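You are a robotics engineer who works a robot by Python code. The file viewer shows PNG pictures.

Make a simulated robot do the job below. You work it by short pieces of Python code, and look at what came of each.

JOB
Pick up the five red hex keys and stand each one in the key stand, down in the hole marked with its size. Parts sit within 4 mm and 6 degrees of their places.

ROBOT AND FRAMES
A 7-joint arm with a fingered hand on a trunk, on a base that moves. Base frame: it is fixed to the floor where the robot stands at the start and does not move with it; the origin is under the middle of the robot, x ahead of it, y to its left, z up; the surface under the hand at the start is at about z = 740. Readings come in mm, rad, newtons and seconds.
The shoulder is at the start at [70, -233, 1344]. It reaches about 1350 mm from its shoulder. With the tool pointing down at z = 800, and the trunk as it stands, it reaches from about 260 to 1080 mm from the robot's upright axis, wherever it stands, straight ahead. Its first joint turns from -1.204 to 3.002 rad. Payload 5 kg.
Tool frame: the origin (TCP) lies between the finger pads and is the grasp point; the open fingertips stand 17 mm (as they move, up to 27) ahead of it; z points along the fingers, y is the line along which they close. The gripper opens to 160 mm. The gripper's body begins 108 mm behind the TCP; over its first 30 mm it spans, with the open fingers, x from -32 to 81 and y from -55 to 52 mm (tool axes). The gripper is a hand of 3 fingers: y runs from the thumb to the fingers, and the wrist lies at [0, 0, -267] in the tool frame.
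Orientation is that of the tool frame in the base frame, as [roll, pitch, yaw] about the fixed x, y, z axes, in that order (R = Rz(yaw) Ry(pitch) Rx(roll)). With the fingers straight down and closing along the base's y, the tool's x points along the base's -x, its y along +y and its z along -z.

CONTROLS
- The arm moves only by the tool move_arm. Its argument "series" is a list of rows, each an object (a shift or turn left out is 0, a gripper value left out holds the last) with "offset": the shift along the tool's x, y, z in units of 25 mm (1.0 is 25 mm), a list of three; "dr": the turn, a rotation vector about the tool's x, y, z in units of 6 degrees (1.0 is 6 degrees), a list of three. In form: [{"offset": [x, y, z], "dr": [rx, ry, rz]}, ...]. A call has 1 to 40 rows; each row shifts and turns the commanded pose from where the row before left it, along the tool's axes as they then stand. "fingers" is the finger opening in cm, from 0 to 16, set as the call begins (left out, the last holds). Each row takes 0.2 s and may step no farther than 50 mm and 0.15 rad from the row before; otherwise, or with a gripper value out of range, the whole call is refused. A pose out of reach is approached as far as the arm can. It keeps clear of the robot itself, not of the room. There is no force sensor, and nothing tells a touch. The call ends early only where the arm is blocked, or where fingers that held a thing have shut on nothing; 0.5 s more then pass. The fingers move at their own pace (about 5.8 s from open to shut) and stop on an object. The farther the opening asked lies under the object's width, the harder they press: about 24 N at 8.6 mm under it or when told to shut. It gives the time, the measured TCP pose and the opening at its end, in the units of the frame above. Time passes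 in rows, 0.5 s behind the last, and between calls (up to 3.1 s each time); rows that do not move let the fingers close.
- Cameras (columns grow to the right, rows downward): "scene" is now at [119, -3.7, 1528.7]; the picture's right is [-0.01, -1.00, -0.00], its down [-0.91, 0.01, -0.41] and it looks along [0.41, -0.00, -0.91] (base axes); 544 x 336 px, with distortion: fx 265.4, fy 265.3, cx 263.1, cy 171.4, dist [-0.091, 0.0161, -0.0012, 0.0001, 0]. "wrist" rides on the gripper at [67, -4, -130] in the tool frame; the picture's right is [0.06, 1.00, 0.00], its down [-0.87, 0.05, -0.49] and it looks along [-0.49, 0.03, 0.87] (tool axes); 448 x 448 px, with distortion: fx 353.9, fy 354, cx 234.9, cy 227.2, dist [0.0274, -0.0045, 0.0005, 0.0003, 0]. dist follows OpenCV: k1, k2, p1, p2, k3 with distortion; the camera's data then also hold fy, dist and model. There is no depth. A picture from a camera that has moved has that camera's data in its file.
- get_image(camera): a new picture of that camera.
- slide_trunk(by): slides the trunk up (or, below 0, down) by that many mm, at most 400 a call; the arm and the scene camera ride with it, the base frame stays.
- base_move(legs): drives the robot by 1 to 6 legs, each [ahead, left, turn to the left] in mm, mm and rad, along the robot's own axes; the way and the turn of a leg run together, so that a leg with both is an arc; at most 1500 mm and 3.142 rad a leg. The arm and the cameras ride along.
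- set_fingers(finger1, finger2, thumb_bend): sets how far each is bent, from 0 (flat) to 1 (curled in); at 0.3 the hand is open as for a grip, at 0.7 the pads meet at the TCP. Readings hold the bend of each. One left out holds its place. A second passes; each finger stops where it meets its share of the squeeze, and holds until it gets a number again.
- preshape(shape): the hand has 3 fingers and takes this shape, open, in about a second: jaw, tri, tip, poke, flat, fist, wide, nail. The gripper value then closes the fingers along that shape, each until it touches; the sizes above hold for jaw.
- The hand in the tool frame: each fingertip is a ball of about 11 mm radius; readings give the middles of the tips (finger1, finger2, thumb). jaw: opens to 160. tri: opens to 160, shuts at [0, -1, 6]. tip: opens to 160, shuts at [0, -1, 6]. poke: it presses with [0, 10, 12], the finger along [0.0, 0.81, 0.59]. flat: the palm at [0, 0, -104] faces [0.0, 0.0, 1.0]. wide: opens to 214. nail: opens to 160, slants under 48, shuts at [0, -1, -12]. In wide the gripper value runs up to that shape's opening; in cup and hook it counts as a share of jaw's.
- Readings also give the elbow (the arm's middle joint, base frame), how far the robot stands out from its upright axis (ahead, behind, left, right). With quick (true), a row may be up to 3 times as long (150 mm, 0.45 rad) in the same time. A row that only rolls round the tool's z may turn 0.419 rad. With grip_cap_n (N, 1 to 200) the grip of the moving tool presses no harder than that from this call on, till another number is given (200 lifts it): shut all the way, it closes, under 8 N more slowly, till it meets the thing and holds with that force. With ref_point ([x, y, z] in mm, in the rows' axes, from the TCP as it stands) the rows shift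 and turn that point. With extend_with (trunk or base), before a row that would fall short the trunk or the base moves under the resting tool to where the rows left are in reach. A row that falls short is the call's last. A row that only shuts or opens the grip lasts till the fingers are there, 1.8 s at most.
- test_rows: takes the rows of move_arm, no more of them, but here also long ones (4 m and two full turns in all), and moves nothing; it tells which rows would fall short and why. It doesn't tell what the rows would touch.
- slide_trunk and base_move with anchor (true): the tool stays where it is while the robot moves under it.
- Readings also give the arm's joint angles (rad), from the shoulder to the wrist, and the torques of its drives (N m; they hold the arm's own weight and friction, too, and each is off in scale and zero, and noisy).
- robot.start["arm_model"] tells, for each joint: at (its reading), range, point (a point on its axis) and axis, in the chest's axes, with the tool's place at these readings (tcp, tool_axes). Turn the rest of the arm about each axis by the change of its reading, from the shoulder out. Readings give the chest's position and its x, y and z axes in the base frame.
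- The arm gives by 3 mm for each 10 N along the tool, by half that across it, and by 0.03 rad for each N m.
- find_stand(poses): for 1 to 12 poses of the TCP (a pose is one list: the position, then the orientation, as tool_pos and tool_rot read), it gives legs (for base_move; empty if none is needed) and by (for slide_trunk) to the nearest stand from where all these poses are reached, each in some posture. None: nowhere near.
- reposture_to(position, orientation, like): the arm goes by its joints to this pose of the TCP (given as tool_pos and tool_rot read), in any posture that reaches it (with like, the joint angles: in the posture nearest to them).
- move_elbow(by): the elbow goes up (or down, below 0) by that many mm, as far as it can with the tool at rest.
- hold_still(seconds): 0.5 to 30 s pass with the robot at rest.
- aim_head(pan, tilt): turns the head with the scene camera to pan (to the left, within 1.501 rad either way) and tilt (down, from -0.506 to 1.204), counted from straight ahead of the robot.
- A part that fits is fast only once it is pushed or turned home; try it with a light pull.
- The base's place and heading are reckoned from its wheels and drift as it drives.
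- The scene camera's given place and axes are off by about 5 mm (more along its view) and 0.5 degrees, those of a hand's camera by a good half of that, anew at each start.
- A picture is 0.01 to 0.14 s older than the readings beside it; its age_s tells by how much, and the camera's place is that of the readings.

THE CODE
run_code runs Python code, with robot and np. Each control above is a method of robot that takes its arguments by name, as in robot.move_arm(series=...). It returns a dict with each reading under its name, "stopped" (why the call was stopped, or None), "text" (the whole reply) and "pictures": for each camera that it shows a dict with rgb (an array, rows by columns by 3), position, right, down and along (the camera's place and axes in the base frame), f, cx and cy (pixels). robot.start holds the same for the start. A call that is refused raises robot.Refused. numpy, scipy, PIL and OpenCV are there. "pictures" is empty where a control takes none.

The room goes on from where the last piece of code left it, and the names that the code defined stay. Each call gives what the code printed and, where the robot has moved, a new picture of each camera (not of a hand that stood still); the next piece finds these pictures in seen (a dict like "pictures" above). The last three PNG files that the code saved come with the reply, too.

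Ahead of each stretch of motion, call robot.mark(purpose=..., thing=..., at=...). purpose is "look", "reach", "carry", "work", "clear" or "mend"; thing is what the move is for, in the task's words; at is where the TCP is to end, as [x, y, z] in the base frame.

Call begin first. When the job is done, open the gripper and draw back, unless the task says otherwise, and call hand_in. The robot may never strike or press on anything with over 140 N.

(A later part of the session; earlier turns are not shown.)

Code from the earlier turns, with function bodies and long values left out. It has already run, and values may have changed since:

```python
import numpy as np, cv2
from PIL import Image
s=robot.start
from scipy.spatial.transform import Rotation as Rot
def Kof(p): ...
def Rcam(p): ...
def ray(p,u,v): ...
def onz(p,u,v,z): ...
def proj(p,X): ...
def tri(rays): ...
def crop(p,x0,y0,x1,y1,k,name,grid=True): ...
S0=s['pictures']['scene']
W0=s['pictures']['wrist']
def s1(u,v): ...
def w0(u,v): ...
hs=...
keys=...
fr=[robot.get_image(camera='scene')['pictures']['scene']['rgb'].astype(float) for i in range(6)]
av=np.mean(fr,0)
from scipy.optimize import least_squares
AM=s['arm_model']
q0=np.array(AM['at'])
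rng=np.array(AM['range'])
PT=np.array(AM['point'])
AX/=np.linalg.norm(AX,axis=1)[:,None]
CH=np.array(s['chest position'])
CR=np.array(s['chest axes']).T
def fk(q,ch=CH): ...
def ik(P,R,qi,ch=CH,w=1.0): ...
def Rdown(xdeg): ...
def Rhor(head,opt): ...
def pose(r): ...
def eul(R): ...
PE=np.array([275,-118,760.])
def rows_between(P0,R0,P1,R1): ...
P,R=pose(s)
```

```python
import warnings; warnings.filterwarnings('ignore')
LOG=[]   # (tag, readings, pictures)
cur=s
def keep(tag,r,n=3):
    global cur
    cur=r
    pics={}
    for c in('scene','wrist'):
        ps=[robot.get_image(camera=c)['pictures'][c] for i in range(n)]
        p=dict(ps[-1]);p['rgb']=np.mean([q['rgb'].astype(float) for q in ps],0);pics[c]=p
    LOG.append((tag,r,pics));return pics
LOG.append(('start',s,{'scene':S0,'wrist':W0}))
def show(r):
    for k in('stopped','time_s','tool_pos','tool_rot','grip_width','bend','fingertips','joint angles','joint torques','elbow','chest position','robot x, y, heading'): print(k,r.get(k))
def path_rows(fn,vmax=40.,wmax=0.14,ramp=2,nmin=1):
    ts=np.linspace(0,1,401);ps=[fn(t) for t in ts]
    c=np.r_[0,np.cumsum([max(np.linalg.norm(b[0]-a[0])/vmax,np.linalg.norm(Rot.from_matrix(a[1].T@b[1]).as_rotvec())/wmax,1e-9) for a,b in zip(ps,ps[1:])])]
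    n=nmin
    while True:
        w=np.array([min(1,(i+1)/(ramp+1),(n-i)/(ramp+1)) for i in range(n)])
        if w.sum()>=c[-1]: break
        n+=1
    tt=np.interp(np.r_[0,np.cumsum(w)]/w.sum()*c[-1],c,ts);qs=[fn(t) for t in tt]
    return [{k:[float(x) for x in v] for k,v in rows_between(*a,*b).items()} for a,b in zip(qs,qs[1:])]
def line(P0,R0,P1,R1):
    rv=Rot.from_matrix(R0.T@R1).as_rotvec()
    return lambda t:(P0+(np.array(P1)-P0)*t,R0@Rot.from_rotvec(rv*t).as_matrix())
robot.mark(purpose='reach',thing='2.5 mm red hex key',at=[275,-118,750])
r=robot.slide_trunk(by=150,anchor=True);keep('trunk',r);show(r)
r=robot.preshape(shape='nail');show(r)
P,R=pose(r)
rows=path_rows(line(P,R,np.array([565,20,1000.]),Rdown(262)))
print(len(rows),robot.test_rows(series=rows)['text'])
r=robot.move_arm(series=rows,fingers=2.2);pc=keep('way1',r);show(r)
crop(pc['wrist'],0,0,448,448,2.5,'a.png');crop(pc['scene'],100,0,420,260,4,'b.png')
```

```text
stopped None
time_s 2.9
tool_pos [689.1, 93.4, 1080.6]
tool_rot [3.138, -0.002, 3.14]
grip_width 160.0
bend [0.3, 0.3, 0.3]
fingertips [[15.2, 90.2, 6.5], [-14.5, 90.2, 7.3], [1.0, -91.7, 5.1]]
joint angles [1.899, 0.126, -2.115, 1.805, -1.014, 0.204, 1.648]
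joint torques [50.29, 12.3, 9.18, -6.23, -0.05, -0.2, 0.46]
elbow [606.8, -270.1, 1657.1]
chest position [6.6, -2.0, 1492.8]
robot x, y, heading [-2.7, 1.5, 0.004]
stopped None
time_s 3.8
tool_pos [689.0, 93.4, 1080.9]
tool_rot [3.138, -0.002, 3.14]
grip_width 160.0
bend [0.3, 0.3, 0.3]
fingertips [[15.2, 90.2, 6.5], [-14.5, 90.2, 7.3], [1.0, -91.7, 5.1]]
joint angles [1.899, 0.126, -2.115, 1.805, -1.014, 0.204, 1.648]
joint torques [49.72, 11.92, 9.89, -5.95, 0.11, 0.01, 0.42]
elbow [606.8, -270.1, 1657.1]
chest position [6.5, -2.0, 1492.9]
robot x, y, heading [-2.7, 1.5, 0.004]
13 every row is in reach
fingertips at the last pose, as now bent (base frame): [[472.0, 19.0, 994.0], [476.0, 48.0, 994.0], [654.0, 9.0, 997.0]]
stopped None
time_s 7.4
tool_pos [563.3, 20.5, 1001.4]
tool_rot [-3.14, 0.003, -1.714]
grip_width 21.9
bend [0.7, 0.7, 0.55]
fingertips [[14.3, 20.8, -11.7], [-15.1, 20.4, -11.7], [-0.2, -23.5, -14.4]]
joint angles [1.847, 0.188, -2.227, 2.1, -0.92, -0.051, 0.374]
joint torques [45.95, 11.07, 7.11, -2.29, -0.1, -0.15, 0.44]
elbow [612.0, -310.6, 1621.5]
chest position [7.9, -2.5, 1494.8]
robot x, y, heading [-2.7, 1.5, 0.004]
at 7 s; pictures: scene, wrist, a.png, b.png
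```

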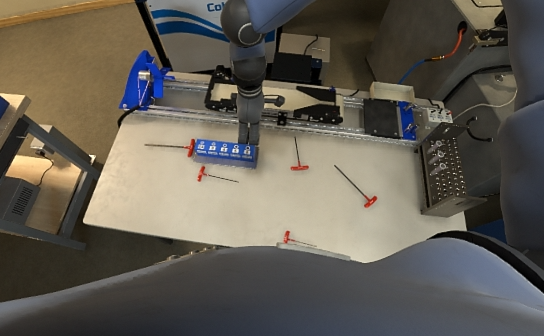

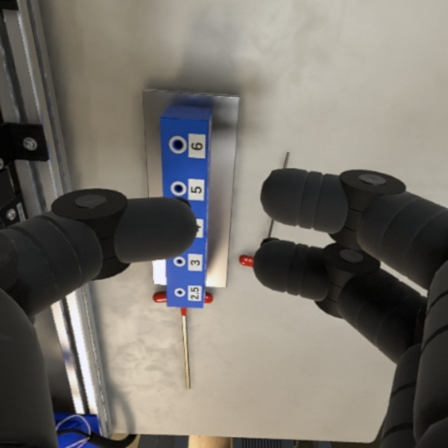

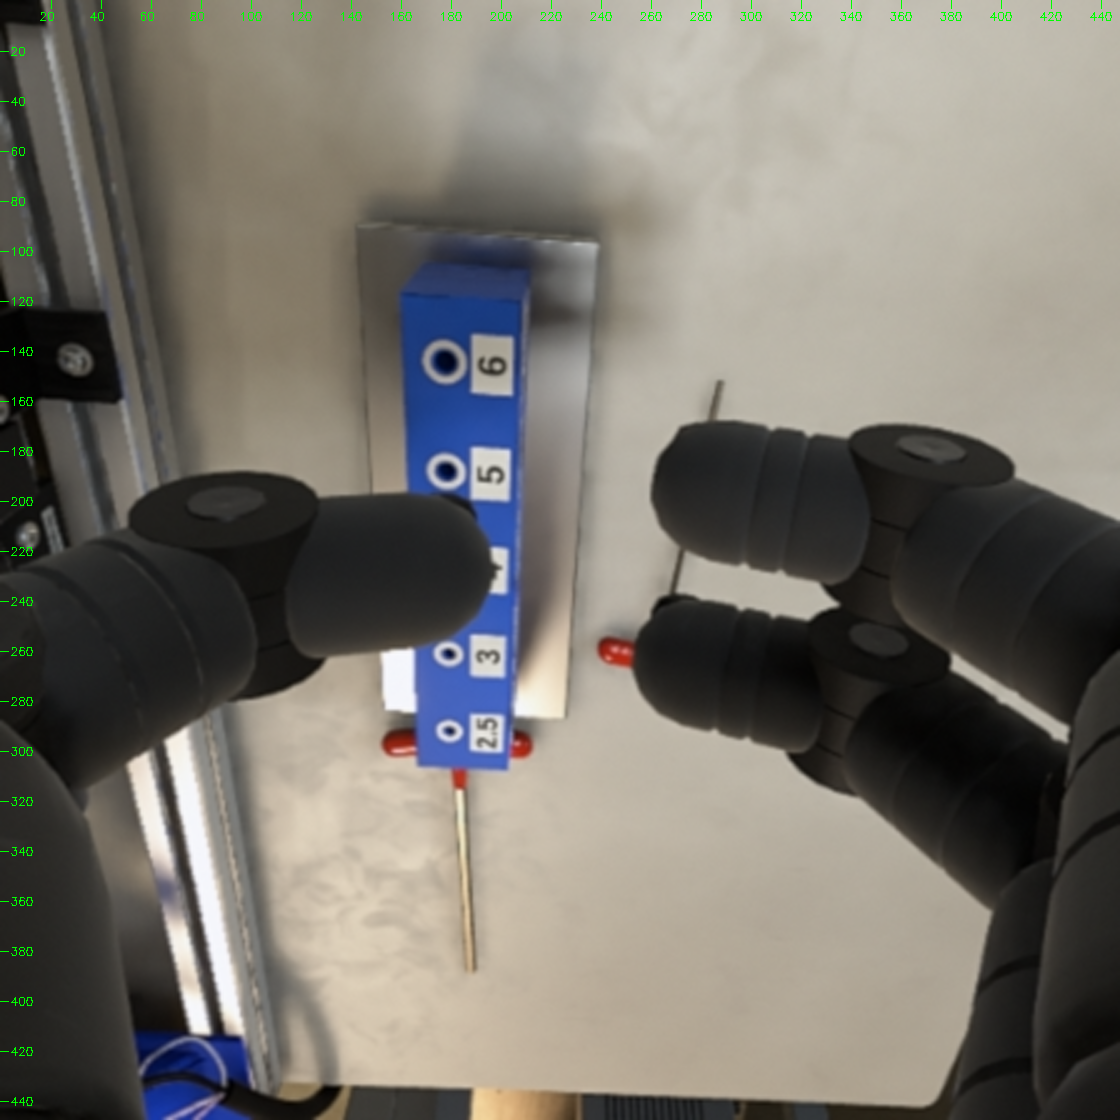

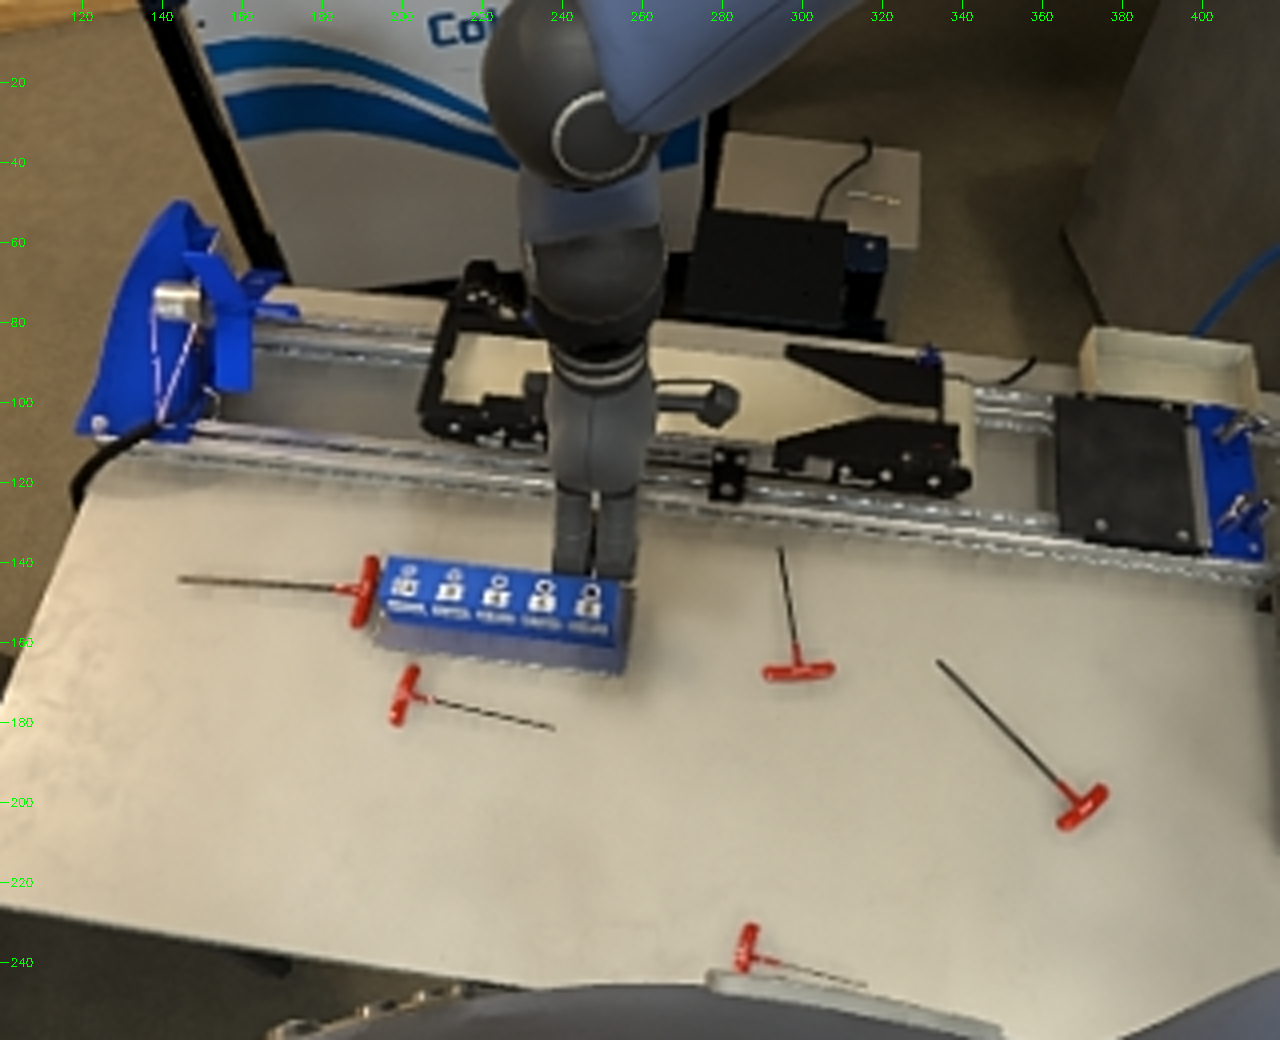

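```python
W1=pc['wrist']
def bright(p,g=0.5): return 255*(np.clip(p['rgb'],0,255)/255.)**g
crop(bright(W1),100,150,340,320,6,'a.png')
def ring(p,u,v,rad):
    # centroid of the white ring + its inside against the blue top
    im=np.array(p['rgb'],float);k=8
    x0,y0=int(round(u))-rad,int(round(v))-rad
    a=cv2.resize(im[max(y0,0):y0+2*rad+1,x0:x0+2*rad+1,0],None,fx=k,fy=k,interpolation=cv2.INTER_CUBIC);y0=max(y0,0)
    cx,cy=(u-x0+.5)*k-.5,(v-y0+.5)*k-.5
    from scipy.ndimage import map_coordinates
    for it in range(3):
        ins=[];outs=[]
        for th in np.linspace(0,2*np.pi,48,endpoint=False):
            rr=np.arange(0,rad*k-1,0.5);pr=map_coordinates(a,[cy+rr*np.sin(th),cx+rr*np.cos(th)],order=1,mode='nearest')
            hi=np.where(pr>0.72*a.max())[0]
            if not len(hi): continue
            j=hi[0]
            while j+1<len(pr) and pr[j+1]>=pr[j]: j+=1
            lo=pr[:j+1].min();i1=np.where(pr[:j+1]<(pr[j]+lo)/2)[0]
            i2=np.where(pr[j:]<(pr[j]+45)/2)[0]
            if len(i1): ins.append([cx+rr[i1[-1]]*np.cos(th),cy+rr[i1[-1]]*np.sin(th)])
            if len(i2): outs.append([cx+rr[j+i2[0]]*np.cos(th),cy+rr[j+i2[0]]*np.sin(th)])
        ei=cv2.fitEllipse(np.array(ins,np.float32));eo=cv2.fitEllipse(np.array(outs,np.float32))
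        cx,cy=ei[0]
    f=lambda e:np.array([(e[0][0]+.5)/k-.5+x0,(e[0][1]+.5)/k-.5+y0])
    return f(ei),f(eo),np.array(ei[1])/k,np.array(eo[1])/k
OBS={}  # (log index, cam, name)->uv
g0={'h2.5':(356,54.5),'h3':(315,45),'h4':(273,35),'h5':(230,24),'h6':(186,13)}
for i in(0,1):
    for k,uv in g0.items():
        o=ring(LOG[i][2]['wrist'],*uv,12);print(i,k,o);OBS[i,'wrist',k]=(o[0]+o[1])/2
for k,uv in {'h2.5':(179,292),'h3':(179,261),'h5':(178,188),'h6':(177.5,144)}.items():
    o=ring(W1,*uv,12);print(k,o);OBS[2,'wrist',k]=o[0]
for k in g0:
    rs=[ray(LOG[i][2][c],*uv) for (i,c,n),uv in OBS.items() if n==k]
    if len(rs)>2: print(k,tri(rs))
for t,r_,p in LOG:
    P,R=pose(r_);w=p['wrist'];print(t,R.T@(w['position']-P),(R.T@Rcam(w)).T.ravel()*100,p['scene']['position'],p['scene']['along']*100)
```

```text
0 h2.5 (array([356.25,  54.59]), array([356.29,  54.66]), array([4.79, 6.35]), array([11.83, 14.21]))
0 h3 (array([315.15,  44.9 ]), array([315.28,  44.87]), array([5.78, 6.9 ]), array([12.71, 15.03]))
0 h4 (array([273.2 ,  34.82]), array([273.21,  34.76]), array([7.2, 8.4]), array([14.15, 16.37]))
0 h5 (array([230.06,  24.36]), array([230.08,  24.18]), array([ 8.32, 10.08]), array([15.83, 17.91]))
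0 h6 (array([185.75,  13.35]), array([185.77,  13.29]), array([ 9.59, 11.9 ]), array([17.06, 20.08]))
1 h2.5 (array([356.49,  54.77]), array([356.5 ,  54.79]), array([4.89, 6.25]), array([11.82, 14.2 ]))
1 h3 (array([315.33,  45.05]), array([315.45,  45.04]), array([5.74, 6.9 ]), array([12.76, 14.92]))
1 h4 (array([273.38,  34.92]), array([273.31,  34.9 ]), array([7.06, 8.36]), array([14.26, 16.41]))
1 h5 (array([230.13,  24.41]), array([230.16,  24.33]), array([ 8.3 , 10.05]), array([15.79, 18.05]))
1 h6 (array([185.78,  13.44]), array([185.78,  13.4 ]), array([ 9.62, 11.95]), array([17.1 , 20.13]))
h2.5 (array([179.32, 291.95]), array([179.29, 292.  ]), array([3.12, 4.26]), array([ 9.07, 11.08]))
h3 (array([179.01, 261.12]), array([178.94, 261.1 ]), array([3.94, 5.03]), array([10.21, 12.26]))
h5 (array([178.06, 188.16]), array([178.09, 188.13]), array([7.45, 8.51]), array([14.2, 15.9]))
h6 (array([177.45, 144.41]), array([177.46, 144.31]), array([ 9.76, 10.72]), array([16.78, 18.21]))
h2.5 (array([639.73, 213.52, 814.47]), [np.float64(0.9617033364895656), np.float64(1.2004687085721018), np.float64(2.0594707136808377)])
h3 (array([633.41, 170.64, 815.12]), [np.float64(0.9182967258825319), np.float64(1.1323743360498468), np.float64(1.9481764902788985)])
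h5 (array([620.8 ,  85.12, 816.99]), [np.float64(0.8239520520048025), np.float64(1.02761058660692), np.float64(1.7803682748057041)])
h6 (array([614.53,  42.65, 818.08]), [np.float64(0.7720703194812761), np.float64(0.9432528975287677), np.float64(1.6609056325721203)])
start [  68.45   -4.54 -131.28] [  6.37  99.8    0.14 -86.82   5.61 -49.31 -49.22   3.02  87.  ] [ 119.    -3.7 1528.7] [ 41.23  -0.45 -91.1 ]
trunk [  67.36   -2.93 -132.38] [  6.39  99.8    0.26 -86.93   5.69 -49.09 -49.01   2.91  87.12] [ 120.1   -3.8 1677.5] [ 41.21  -0.46 -91.11]
way1 [  65.48   -3.74 -129.89] [  6.47  99.79  -0.13 -87.06   5.58 -48.87 -48.76   3.28  87.24] [ 119.5   -4.4 1678.9] [ 41.24  -0.43 -91.1 ]
at 7 s; pictures: a.png
```

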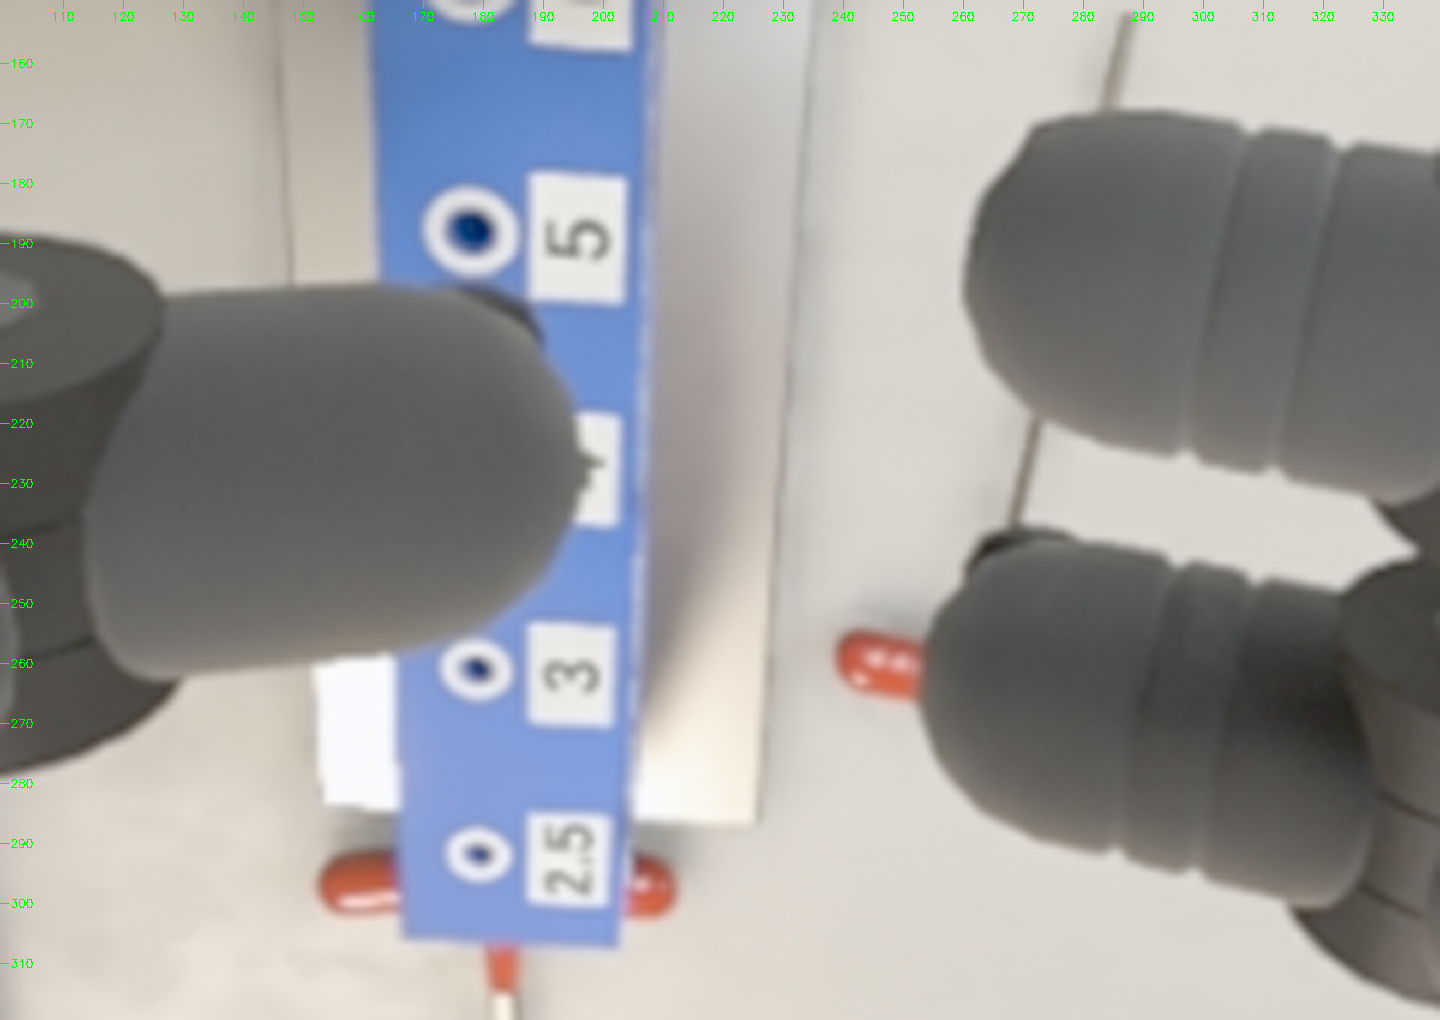

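```python
for t,r_,p in LOG:
    w=p['wrist'];print(t,r_['tool_pos'],w['position'],Rcam(w).T.ravel()*100, fk(np.array(r_['joint angles']),np.array(r_['chest position']))[0])
P,R=pose(cur)
Pm=np.array([410,-55,915.]);Ph=np.array([277,-118,825.])
rows1=path_rows(line(P,R,Pm,Rdown(355)));rows2=path_rows(line(Pm,Rdown(355),Ph,Rdown(75.5)))
t=robot.test_rows(series=rows1+rows2)['text'];print(len(rows1),len(rows2),t)
if t.startswith('every'):
    r=robot.move_arm(series=rows1);pc=keep('way2',r);show(r)
    crop(pc['wrist'],0,0,448,448,2.5,'a.png')
    P,R=pose(r)
    r=robot.move_arm(series=path_rows(line(P,R,Ph,Rdown(75.5))));pc=keep('hoverE',r);show(r)
    crop(pc['wrist'],0,0,448,448,2.5,'b.png')
```

```text
start [689.3, 94.0, 1081.5] [ 621.1   89.1 1212.9] [ -6.21  99.81   0.23  86.92   5.29  49.15  49.05   3.25 -87.09] [ 683.48   95.56 1086.59]
trunk [689.1, 93.4, 1080.6] [ 622.    90.1 1213.1] [ -6.23  99.81   0.11  87.04   5.38  48.94  48.84   3.15 -87.21] [ 682.99   95.56 1085.25]
way1 [563.3, 20.5, 1001.4] [ 557.4  -45.2 1131.1] [-99.69   7.84  -0.05   6.8   86.84  49.13   3.89  48.97 -87.1 ] [ 558.98   23.42 1005.23]
14 13 every row is in reach
fingertips at the last pose, as now bent (base frame): [[301.0, -110.0, 838.0], [294.0, -139.0, 838.0], [255.0, -114.0, 839.0]]
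stopped None
time_s 10.6
tool_pos [410.2, -56.4, 914.7]
tool_rot [3.137, 0.003, -0.082]
grip_width 21.9
bend [0.7, 0.7, 0.55]
fingertips [[14.3, 20.8, -11.7], [-15.1, 20.4, -11.7], [-0.2, -23.5, -14.4]]
joint angles [1.597, 0.279, -2.251, 2.328, -1.037, -0.422, -1.134]
joint torques [40.96, 8.07, 5.55, 3.75, -0.05, -0.11, 0.45]
elbow [622.0, -357.8, 1484.6]
chest position [6.8, -4.7, 1492.3]
robot x, y, heading [-2.7, 1.5, 0.004]
stopped None
time_s 13.4
tool_pos [278.0, -116.7, 824.8]
tool_rot [3.141, -0.003, 1.318]
grip_width 21.9
bend [0.7, 0.7, 0.55]
fingertips [[14.3, 20.8, -11.7], [-15.1, 20.4, -11.7], [-0.2, -23.5, -14.4]]
joint angles [1.23, 0.401, -2.26, 2.386, -1.196, -0.808, -2.519]
joint torques [33.38, 11.17, 2.81, 8.61, -0.06, -0.09, 0.54]
elbow [559.3, -428.0, 1297.3]
chest position [4.4, -5.0, 1493.7]
robot x, y, heading [-2.7, 1.5, 0.004]
at 13 s; pictures: scene, wrist, a.png, b.png
```

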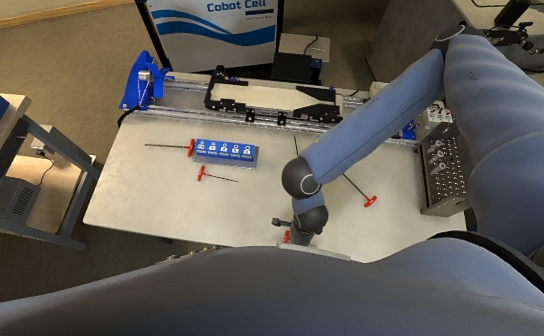

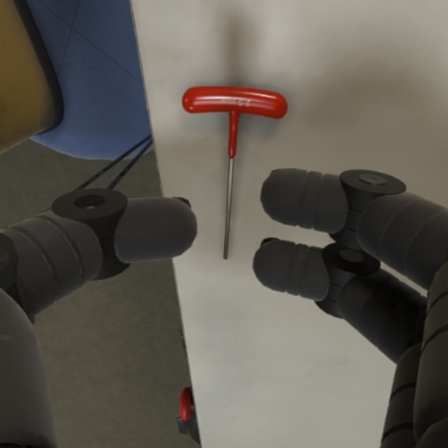

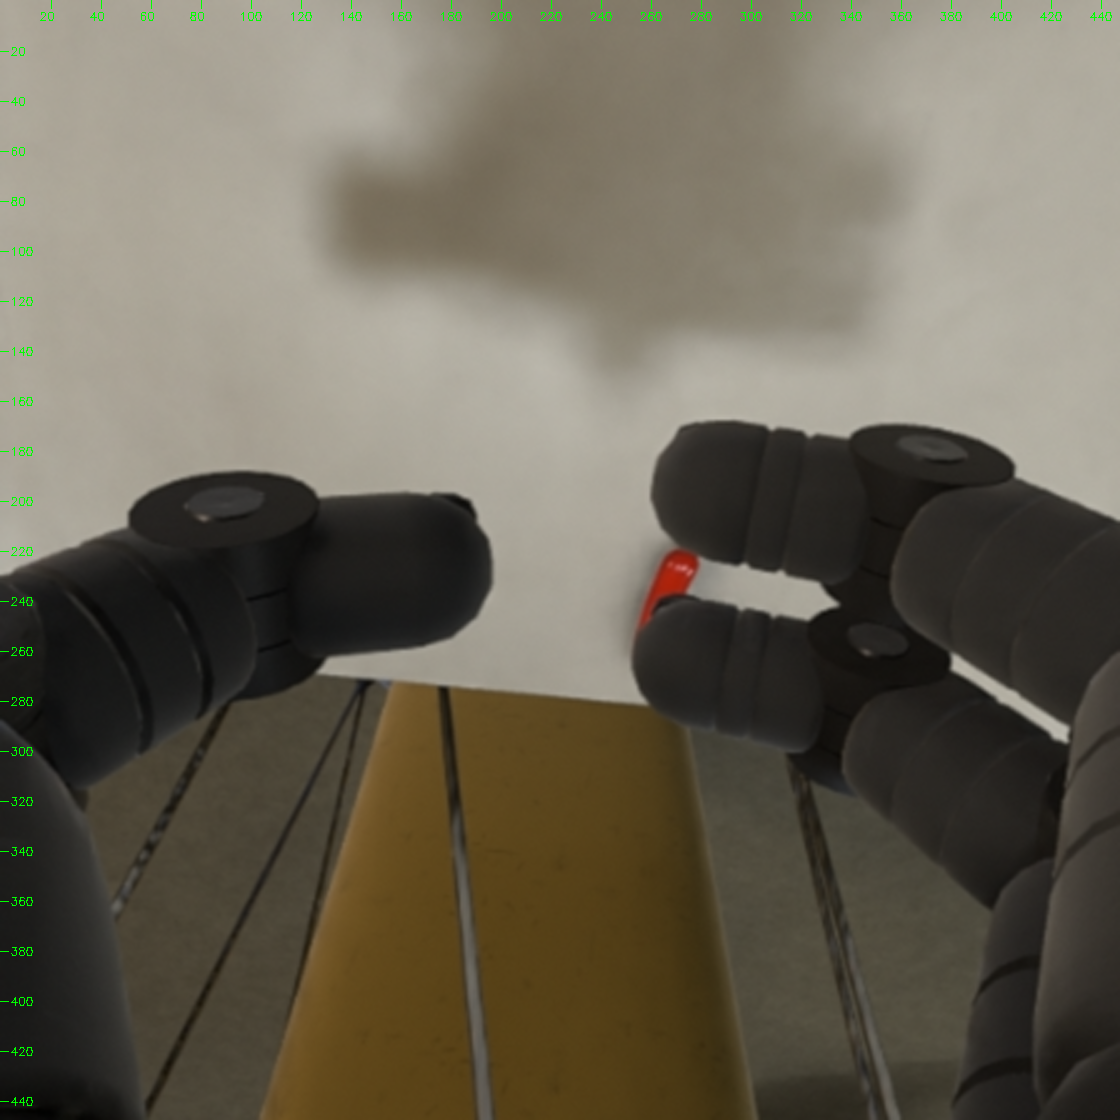

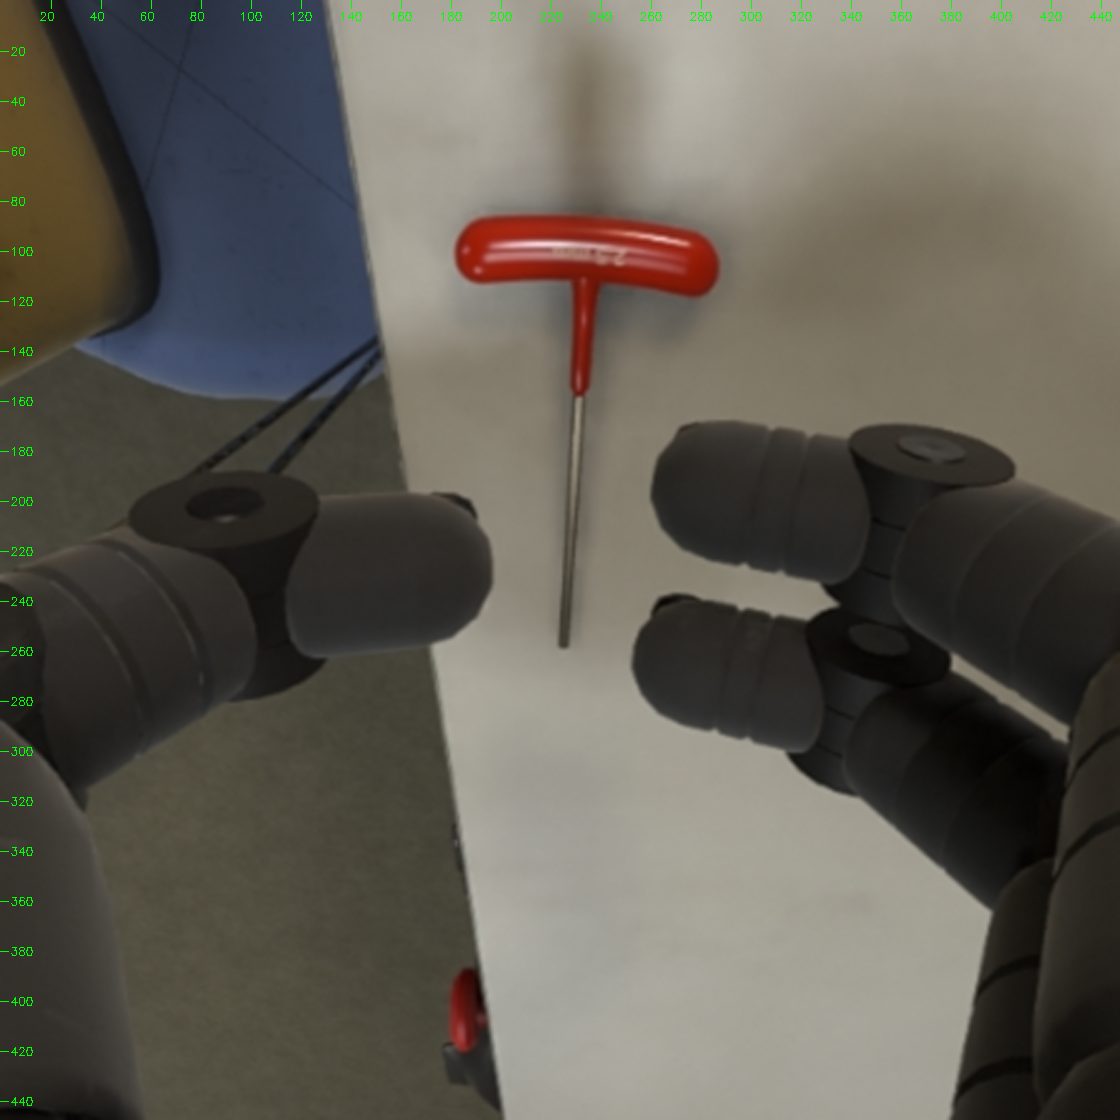

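```python
def handeye():
    ts=[];Rs=[]
    for t,r_,p in LOG:
        P,R=pose(r_);w=p['wrist'];ts.append(R.T@(w['position']-P));Rs.append(R.T@Rcam(w))
    return np.mean(ts,0),Rot.from_matrix(Rs).mean().as_matrix(),np.std(ts,0)
tHE,RHE,sd=handeye();print(tHE,RHE.T,sd)
def mkcam(base,P,R):
    c=dict(base);c['position']=np.array(P);c['right'],c['down'],c['along']=R.T;return c
W=LOG[-1][2]['wrist']
def overlay_tips(W,r,camT,box=(150,150,330,310),k=7,name='a.png'):
    a=crop(bright(W,.6),*box,k,name)
    for c in r['fingertips']:
        c=np.array(c);d=c-camT['position'];d/=np.linalg.norm(d);e1=np.cross(d,[0,1,0]);e1/=np.linalg.norm(e1);e2=np.cross(d,e1)
        for uv in proj(camT,[c+11*(np.cos(t)*e1+np.sin(t)*e2) for t in np.linspace(0,6.28,60)]):
            cv2.circle(a,(int((uv[0]-box[0]+.5)*k),int((uv[1]-box[1]+.5)*k)),1,(0,255,0),-1)
    Image.fromarray(a).save(name)
overlay_tips(W,cur,mkcam(W,tHE,RHE))
crop(W,170,75,300,270,6,'b.png')
crop(LOG[3][2]['wrist'],235,200,300,270,12,'c.png')
```

```text
[  66.76   -3.65 -130.98] [[ 0.06  1.    0.  ]
 [-0.87  0.06 -0.49]
 [-0.49  0.03  0.87]] [1.2  0.53 0.83]
at 13 s; pictures: a.png, b.png, c.png
```

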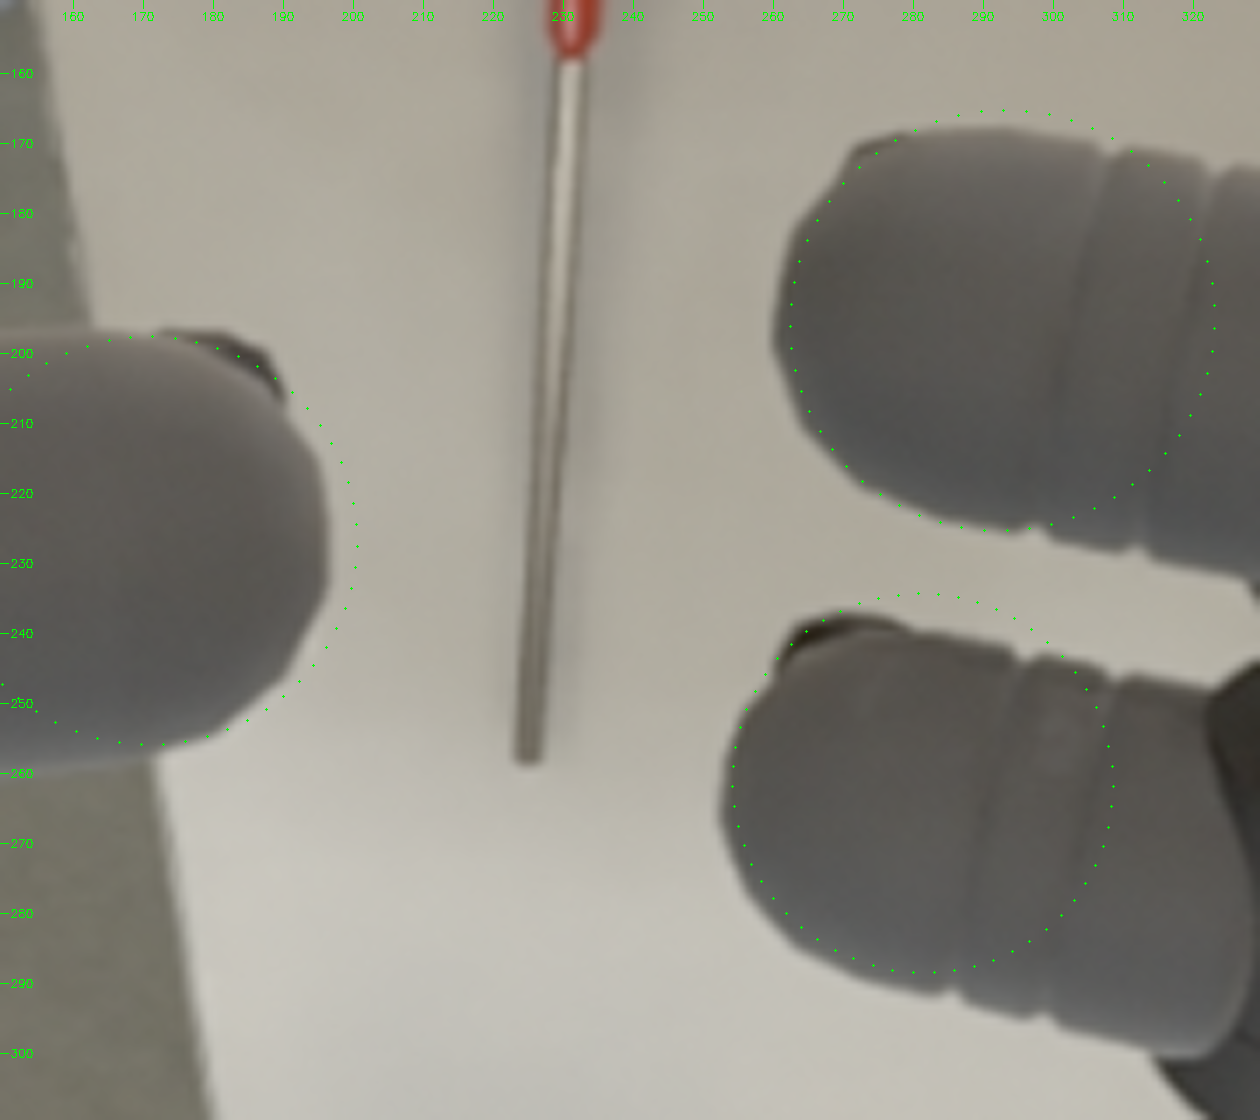

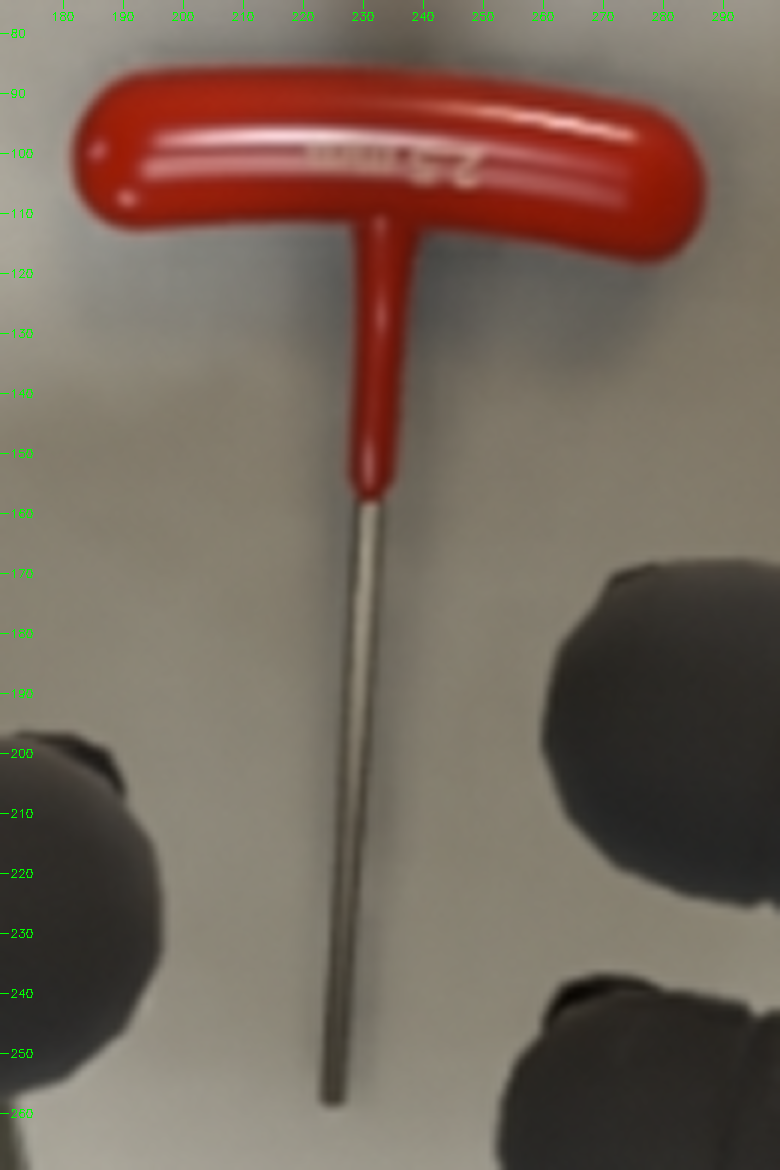

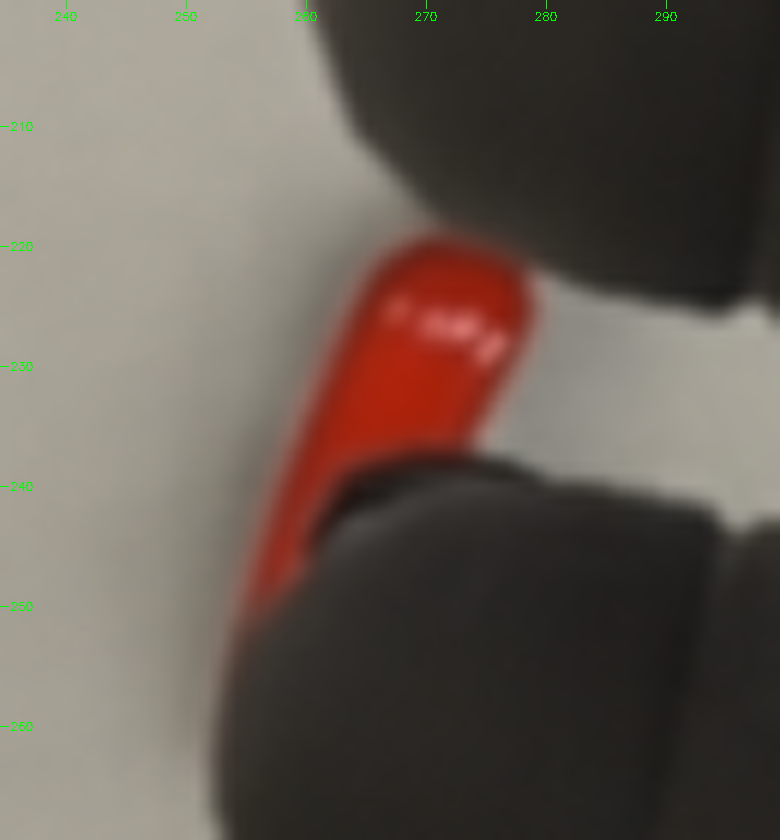

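```python
for k,uv in {'h2.5':(192.5,118.9),'h3':(205.5,120.3),'h4':(218.5,121.8),'h5':(231.7,123.2),'h6':(245.1,124.7),'Et':(326.5,237.9),'Ee1':(291.9,221.7),'Ee2':(288.8,236.9),'En':(301.3,231.7),'At':(128,123.5),'Bt':(234.5,164.2),'Ct':(299,113.8),'Dt':(344.7,145.3),'Ae1':(182.7,117.9),'Ae2':(178.3,134.7),'Be1':(194.2,148.2),'Be2':(188.9,161.7)}.items(): OBS[0,'scene',k]=np.array(uv)
OBS[0,'wrist','Ct']=np.array([37.7,86]);OBS[0,'wrist','Ae1']=np.array([376.1,96.6]);OBS[0,'wrist','Ae2']=np.array([400.2,31.6])
for k,uv in {'Bt':(287.5,152),'At':(187.8,387.5),'Be1':(244,259.6),'Ae1':(157.5,296.5),'Ae2':(207,297)}.items(): OBS[2,'wrist',k]=np.array(uv)
OBS[3,'wrist','Ee1']=np.array([271.5,226.2])
for k,uv in {'Ee1':(274.5,105),'Ee2':(194,99.5),'En':(231,157.5),'Et':(224.9,258)}.items(): OBS[4,'wrist',k]=np.array(uv)
HN=['h2.5','h3','h4','h5','h6']
HT={'Et':1.4,'Bt':1.6,'Ct':2.2,'Dt':2.7,'At':3.2,'Ee1':6.,'Ee2':6.,'Ae1':6,'Ae2':6,'Be1':6,'Be2':6,'Ce1':6,'Ce2':6,'De1':6,'De2':6}
TIPOBS=[((14.3,20.8,-11.7),(290,196.5)),((-15.1,20.4,-11.7),(279,265.5)),((-0.2,-23.5,-14.4),(166.5,227.5))]
TOBS={}  # (log index, cam, name) -> uv for points that ride with the tool
EXTRA=[]
def fused(i):
    t,r_,p=LOG[i];P,R=pose(r_);w=p['wrist'];R2=Rcam(w)@RHE.T
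    Rm=Rot.from_matrix([R,R2]).mean().as_matrix()
    return (P+w['position']-Rm@tHE)/2,Rm
def BA(verbose=True):
    global tHE,RHE,SOL
    tHE,RHE,_=handeye()
    allk=list(OBS)+list(TOBS)
    pts=sorted({k[2] for k in OBS if k[2] not in HN});tps=sorted({k[2] for k in TOBS})
    wi=sorted({k[0] for k in OBS if k[1]=='wrist'}|{k[0] for k in TOBS});si=sorted({k[0] for k in allk if k[1]=='scene'})
    F={i:fused(i) for i in wi}
    x0=[np.zeros(12),[626,130,812,np.radians(81.5),44,741]]
    for n in pts:
        (i,c,_),uv=[(k,v) for k,v in OBS.items() if k[2]==n][0];x0.append(onz(LOG[i][2][c],*uv,745))
    for n in tps:
        (i,c,_),uv=[(k,v) for k,v in TOBS.items() if k[2]==n and k[1]=='wrist'][0];x0.append(onz(mkcam(W0,tHE,RHE),*uv,-5))
    x0=np.concatenate(x0+[np.zeros(6*(len(wi)+len(si)))])
    def unpack(x):
        d={};d['t']=tHE+x[:3];d['R']=Rot.from_rotvec(x[3:6]/1000).as_matrix()@RHE;d['sc']=x[6:12]
        c=x[12:15];a=x[15];d['sp']=x[16];d['table']=x[17];d['ang']=np.degrees(a)
        X={n:c+(2-j)*x[16]*np.array([np.cos(a),np.sin(a),0]) for j,n in enumerate(HN)};o=18
        for n in pts+tps: X[n]=x[o:o+3];o+=3
        d['X']=X;cams={};d['tool']={};pri=[]
        for i in wi:
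            e=x[o:o+6];o+=6;P,R=F[i];P=P+e[:3];R=Rot.from_rotvec(e[3:]/1000).as_matrix()@R;d['tool'][i]=(P,R)
            cams[i,'wrist']=mkcam(W0,P+R@d['t'],R@d['R']);pri+=[e[:3]/.45,e[3:]/1.3]
        for i in si:
            e=x[o:o+6];o+=6;p=LOG[i][2]['scene']
            cams[i,'scene']=mkcam(S0,p['position']+x[6:9]+e[:3],Rot.from_rotvec((x[9:12]+e[3:])/1000).as_matrix()@Rcam(p));pri+=[e[:3]/.6,e[3:]/1.]
        d['cams']=cams;d['pri']=pri;return d
    def f(x,rep=False):
        d=unpack(x);res=[x[:3]/2.5,x[3:6]/5,x[6:9]/5,x[9:12]/9,[(x[17]-740)/5]]+d['pri']
        for (i,c,n),uv in OBS.items():
            e=proj(d['cams'][i,c],d['X'][n])[0]-uv
            res.append(e/((.15 if n in HN else .7) if c=='wrist' else (.2 if n in HN else .4)))
            if rep and np.abs(e).max()>.6: print('res',i,c,n,e)
        for (i,c,n),uv in TOBS.items():
            P,R=d['tool'][i];e=proj(d['cams'][i,c],P+R@d['X'][n])[0]-uv;res.append(e/.4)
            if rep and np.abs(e).max()>.6: print('res',i,c,n,e)
        for n in pts:
            if n in HT: res.append([(d['X'][n][2]-x[17]-HT[n])/(.4 if n[1]=='t' else 1.)])
        ct=mkcam(W0,d['t'],d['R'])
        for X,uv in TIPOBS: res.append((proj(ct,X)[0]-uv)/1.5)
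        for n in tps: res.append([(d['X'][n][2]+5)/30])
        for g in EXTRA: res.append(np.atleast_1d(g(d)))
        return np.concatenate(res)
    o=least_squares(f,x0,x_scale='jac',max_nfev=15);d=unpack(o.x);SOL=d
    C=np.linalg.pinv(o.jac.T@o.jac);sd=np.sqrt(np.diag(C));d['C']=C;d['x']=o.x;d['unpack']=unpack
    if verbose:
        f(o.x,True);print('chi2',2*o.cost,len(o.fun)-len(x0));print('he',o.x[:6],sd[:6]);print('scene',o.x[6:12]);print('stand',o.x[12:18],sd[12:18],d['ang'])
    return d
d=BA()
for n,X in d['X'].items(): print(n,X)
X=d['X'];print(np.linalg.norm(X['Ee1']-X['Ee2']),np.linalg.norm((X['Ee1']+X['Ee2'])/2-X['Et']),np.linalg.norm(X['En']-X['Et']))
P,R=d['tool'][4]
for n in('Ee1','Ee2','En','Et'): print(n,R.T@(X[n]-P))
```

```text
res 0 wrist Ae2 [-0.69  0.48]
res 2 wrist Ae2 [0.78 0.66]
chi2 20.099674564945694 64
he [ 0.25  0.71  2.27 -6.76 -3.42  0.1 ] [0.57 0.51 0.84 2.06 1.77 2.64]
scene [ 3.22 -1.25 -1.96 -2.18  1.13 -0.28]
stand [628.03 132.92 805.9    1.42  44.   739.79] [0.51 0.64 1.44 0.   0.15 1.6 ] 81.62934313188828
h2.5 [640.84 219.99 805.9 ]
h3 [634.43 176.46 805.9 ]
h4 [628.03 132.92 805.9 ]
h5 [621.62  89.39 805.9 ]
h6 [615.22  45.86 805.9 ]
Ae1 [688.51 274.93 745.92]
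Ae2 [618.37 283.02 745.79]
At [674.36 476.73 742.96]
Be1 [563.53 221.77 746.06]
Be2 [513.34 234.1  745.79]
Bt [504.76  82.83 741.34]
Ct [ 702.49 -142.75  741.97]
Dt [ 569.98 -291.64  742.49]
Ee1 [307.74 -94.32 745.99]
Ee2 [263.88 -82.94 745.68]
En [ 277.73 -119.96  745.01]
Et [ 258.5  -194.17  741.19]
45.31612238736347 109.11986240465309 76.76003806337829
Ee1 [29.59 23.05 78.83]
Ee2 [ 29.59 -22.26  79.13]
En [-2.77  0.43 79.72]
Et [-79.44   0.43  83.34]
at 13 s; pictures: none, as the robot has not moved
```

```python
def camT(): return mkcam(W0,SOL['t'],SOL['R'])
ct=camT()
o1,d1=ray(ct,271.3,170.8);o2,d2=ray(ct,262.8,238.6);o3,d3=ray(ct,187.6,200)
ft=np.array(cur['fingertips'])
print(tri([(o1-ft[0],d1),(o2-ft[1],d2)]))
for w in(3,4,5,6,7):
    print(w,[ (o+dd*(f_[0]+w-o[0])/dd[0])-f_ for o,dd,f_ in((o1,d1,ft[0]),(o2,d2,ft[1]),(o3,d3,ft[2]))])
# joint discs
for uv,f_ in(((372,179),ft[0]),((351,255),ft[1]),((89,201),ft[2])):
    o,dd=ray(ct,*uv);print([(o+dd*(f_[0]+w-o[0])/dd[0])-f_ for w in(11,12,13)])
```

```text
(array([ 7.06, -6.47,  6.96]), [np.float64(0.13579208446346938), np.float64(0.13579208446346946)])
3 [array([ 3.  , -5.08, 18.02]), array([ 3.  , -5.42, 13.65]), array([ 3.  ,  5.7 , 19.65])]
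4 [array([ 4.  , -5.46, 15.3 ]), array([ 4.  , -5.64, 12.  ]), array([ 4.  ,  5.93, 17.56])]
5 [array([ 5.  , -5.83, 12.58]), array([ 5.  , -5.87, 10.35]), array([ 5.  ,  6.17, 15.48])]
6 [array([ 6.  , -6.21,  9.87]), array([ 6. , -6.1,  8.7]), array([ 6.  ,  6.4 , 13.39])]
7 [array([ 7.  , -6.58,  7.15]), array([ 7.  , -6.32,  7.04]), array([ 7.  ,  6.63, 11.31])]
[array([11.  , 25.47, -6.12]), array([12.  , 24.29, -8.78]), array([ 13.  ,  23.11, -11.44])]
[array([11.  , 24.94, -8.02]), array([12.  , 24.27, -9.55]), array([ 13.  ,  23.59, -11.08])]
[array([ 11.  , -25.97,  -2.22]), array([ 12.  , -25.14,  -4.21]), array([ 13.  , -24.31,  -6.2 ])]
at 13 s; pictures: none, as the robot has not moved
```

```python
def now():
    i=len(LOG)-1
    return SOL['tool'][i] if i in SOL['tool'] else fused(i)
def grasp_pose(neck,tip,past,z):
    u=neck-tip;u[2]=0;u/=np.linalg.norm(u);R=Rdown(np.degrees(np.arctan2(u[1],u[0])))
    P=neck-u*past+R[:,1]*1.3;P[2]=z;return P,R
def rows_frac(P0,R0,P1,R1,fr):
    fn=line(P0,R0,P1,R1);qs=[fn(t) for t in [0]+list(fr)]
    return [{k:[float(x) for x in v] for k,v in rows_between(*a,*b).items()} for a,b in zip(qs,qs[1:])]
Pg,Rg=grasp_pose(X['En'].copy(),X['Et'],3.5,740.3);print(Pg)
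P,R=now()
robot.mark(purpose='reach',thing='2.5 mm red hex key',at=[float(v) for v in Pg])
r=robot.move_arm(series=rows_frac(P,R,Pg,Rg,[.12,.34,.58,.77,.88,.94,.975,1]),fingers=1.6);pc=keep('downE',r);show(r);print(now()[0])
crop(bright(pc['wrist'],.7),90,110,370,390,4,'a.png')
```

```text
[ 278.11 -123.67  740.3 ]
stopped None
time_s 15.5
tool_pos [277.2, -125.7, 740.9]
tool_rot [-3.141, 0.004, 1.317]
grip_width 15.8
bend [0.71, 0.71, 0.57]
fingertips [[15.0, 19.8, -10.0], [-15.1, 19.4, -10.6], [-0.2, -20.4, -12.8]]
joint angles [1.108, 0.469, -2.269, 2.222, -1.033, -0.864, -2.794]
joint torques [31.81, 14.54, 1.92, 9.94, 0.14, 0.05, 0.37]
elbow [518.9, -461.1, 1245.6]
chest position [4.2, -5.0, 1493.8]
robot x, y, heading [-2.7, 1.5, 0.004]
[ 277.02 -125.12  740.8 ]
at 15 s; pictures: scene, wrist, a.png
```

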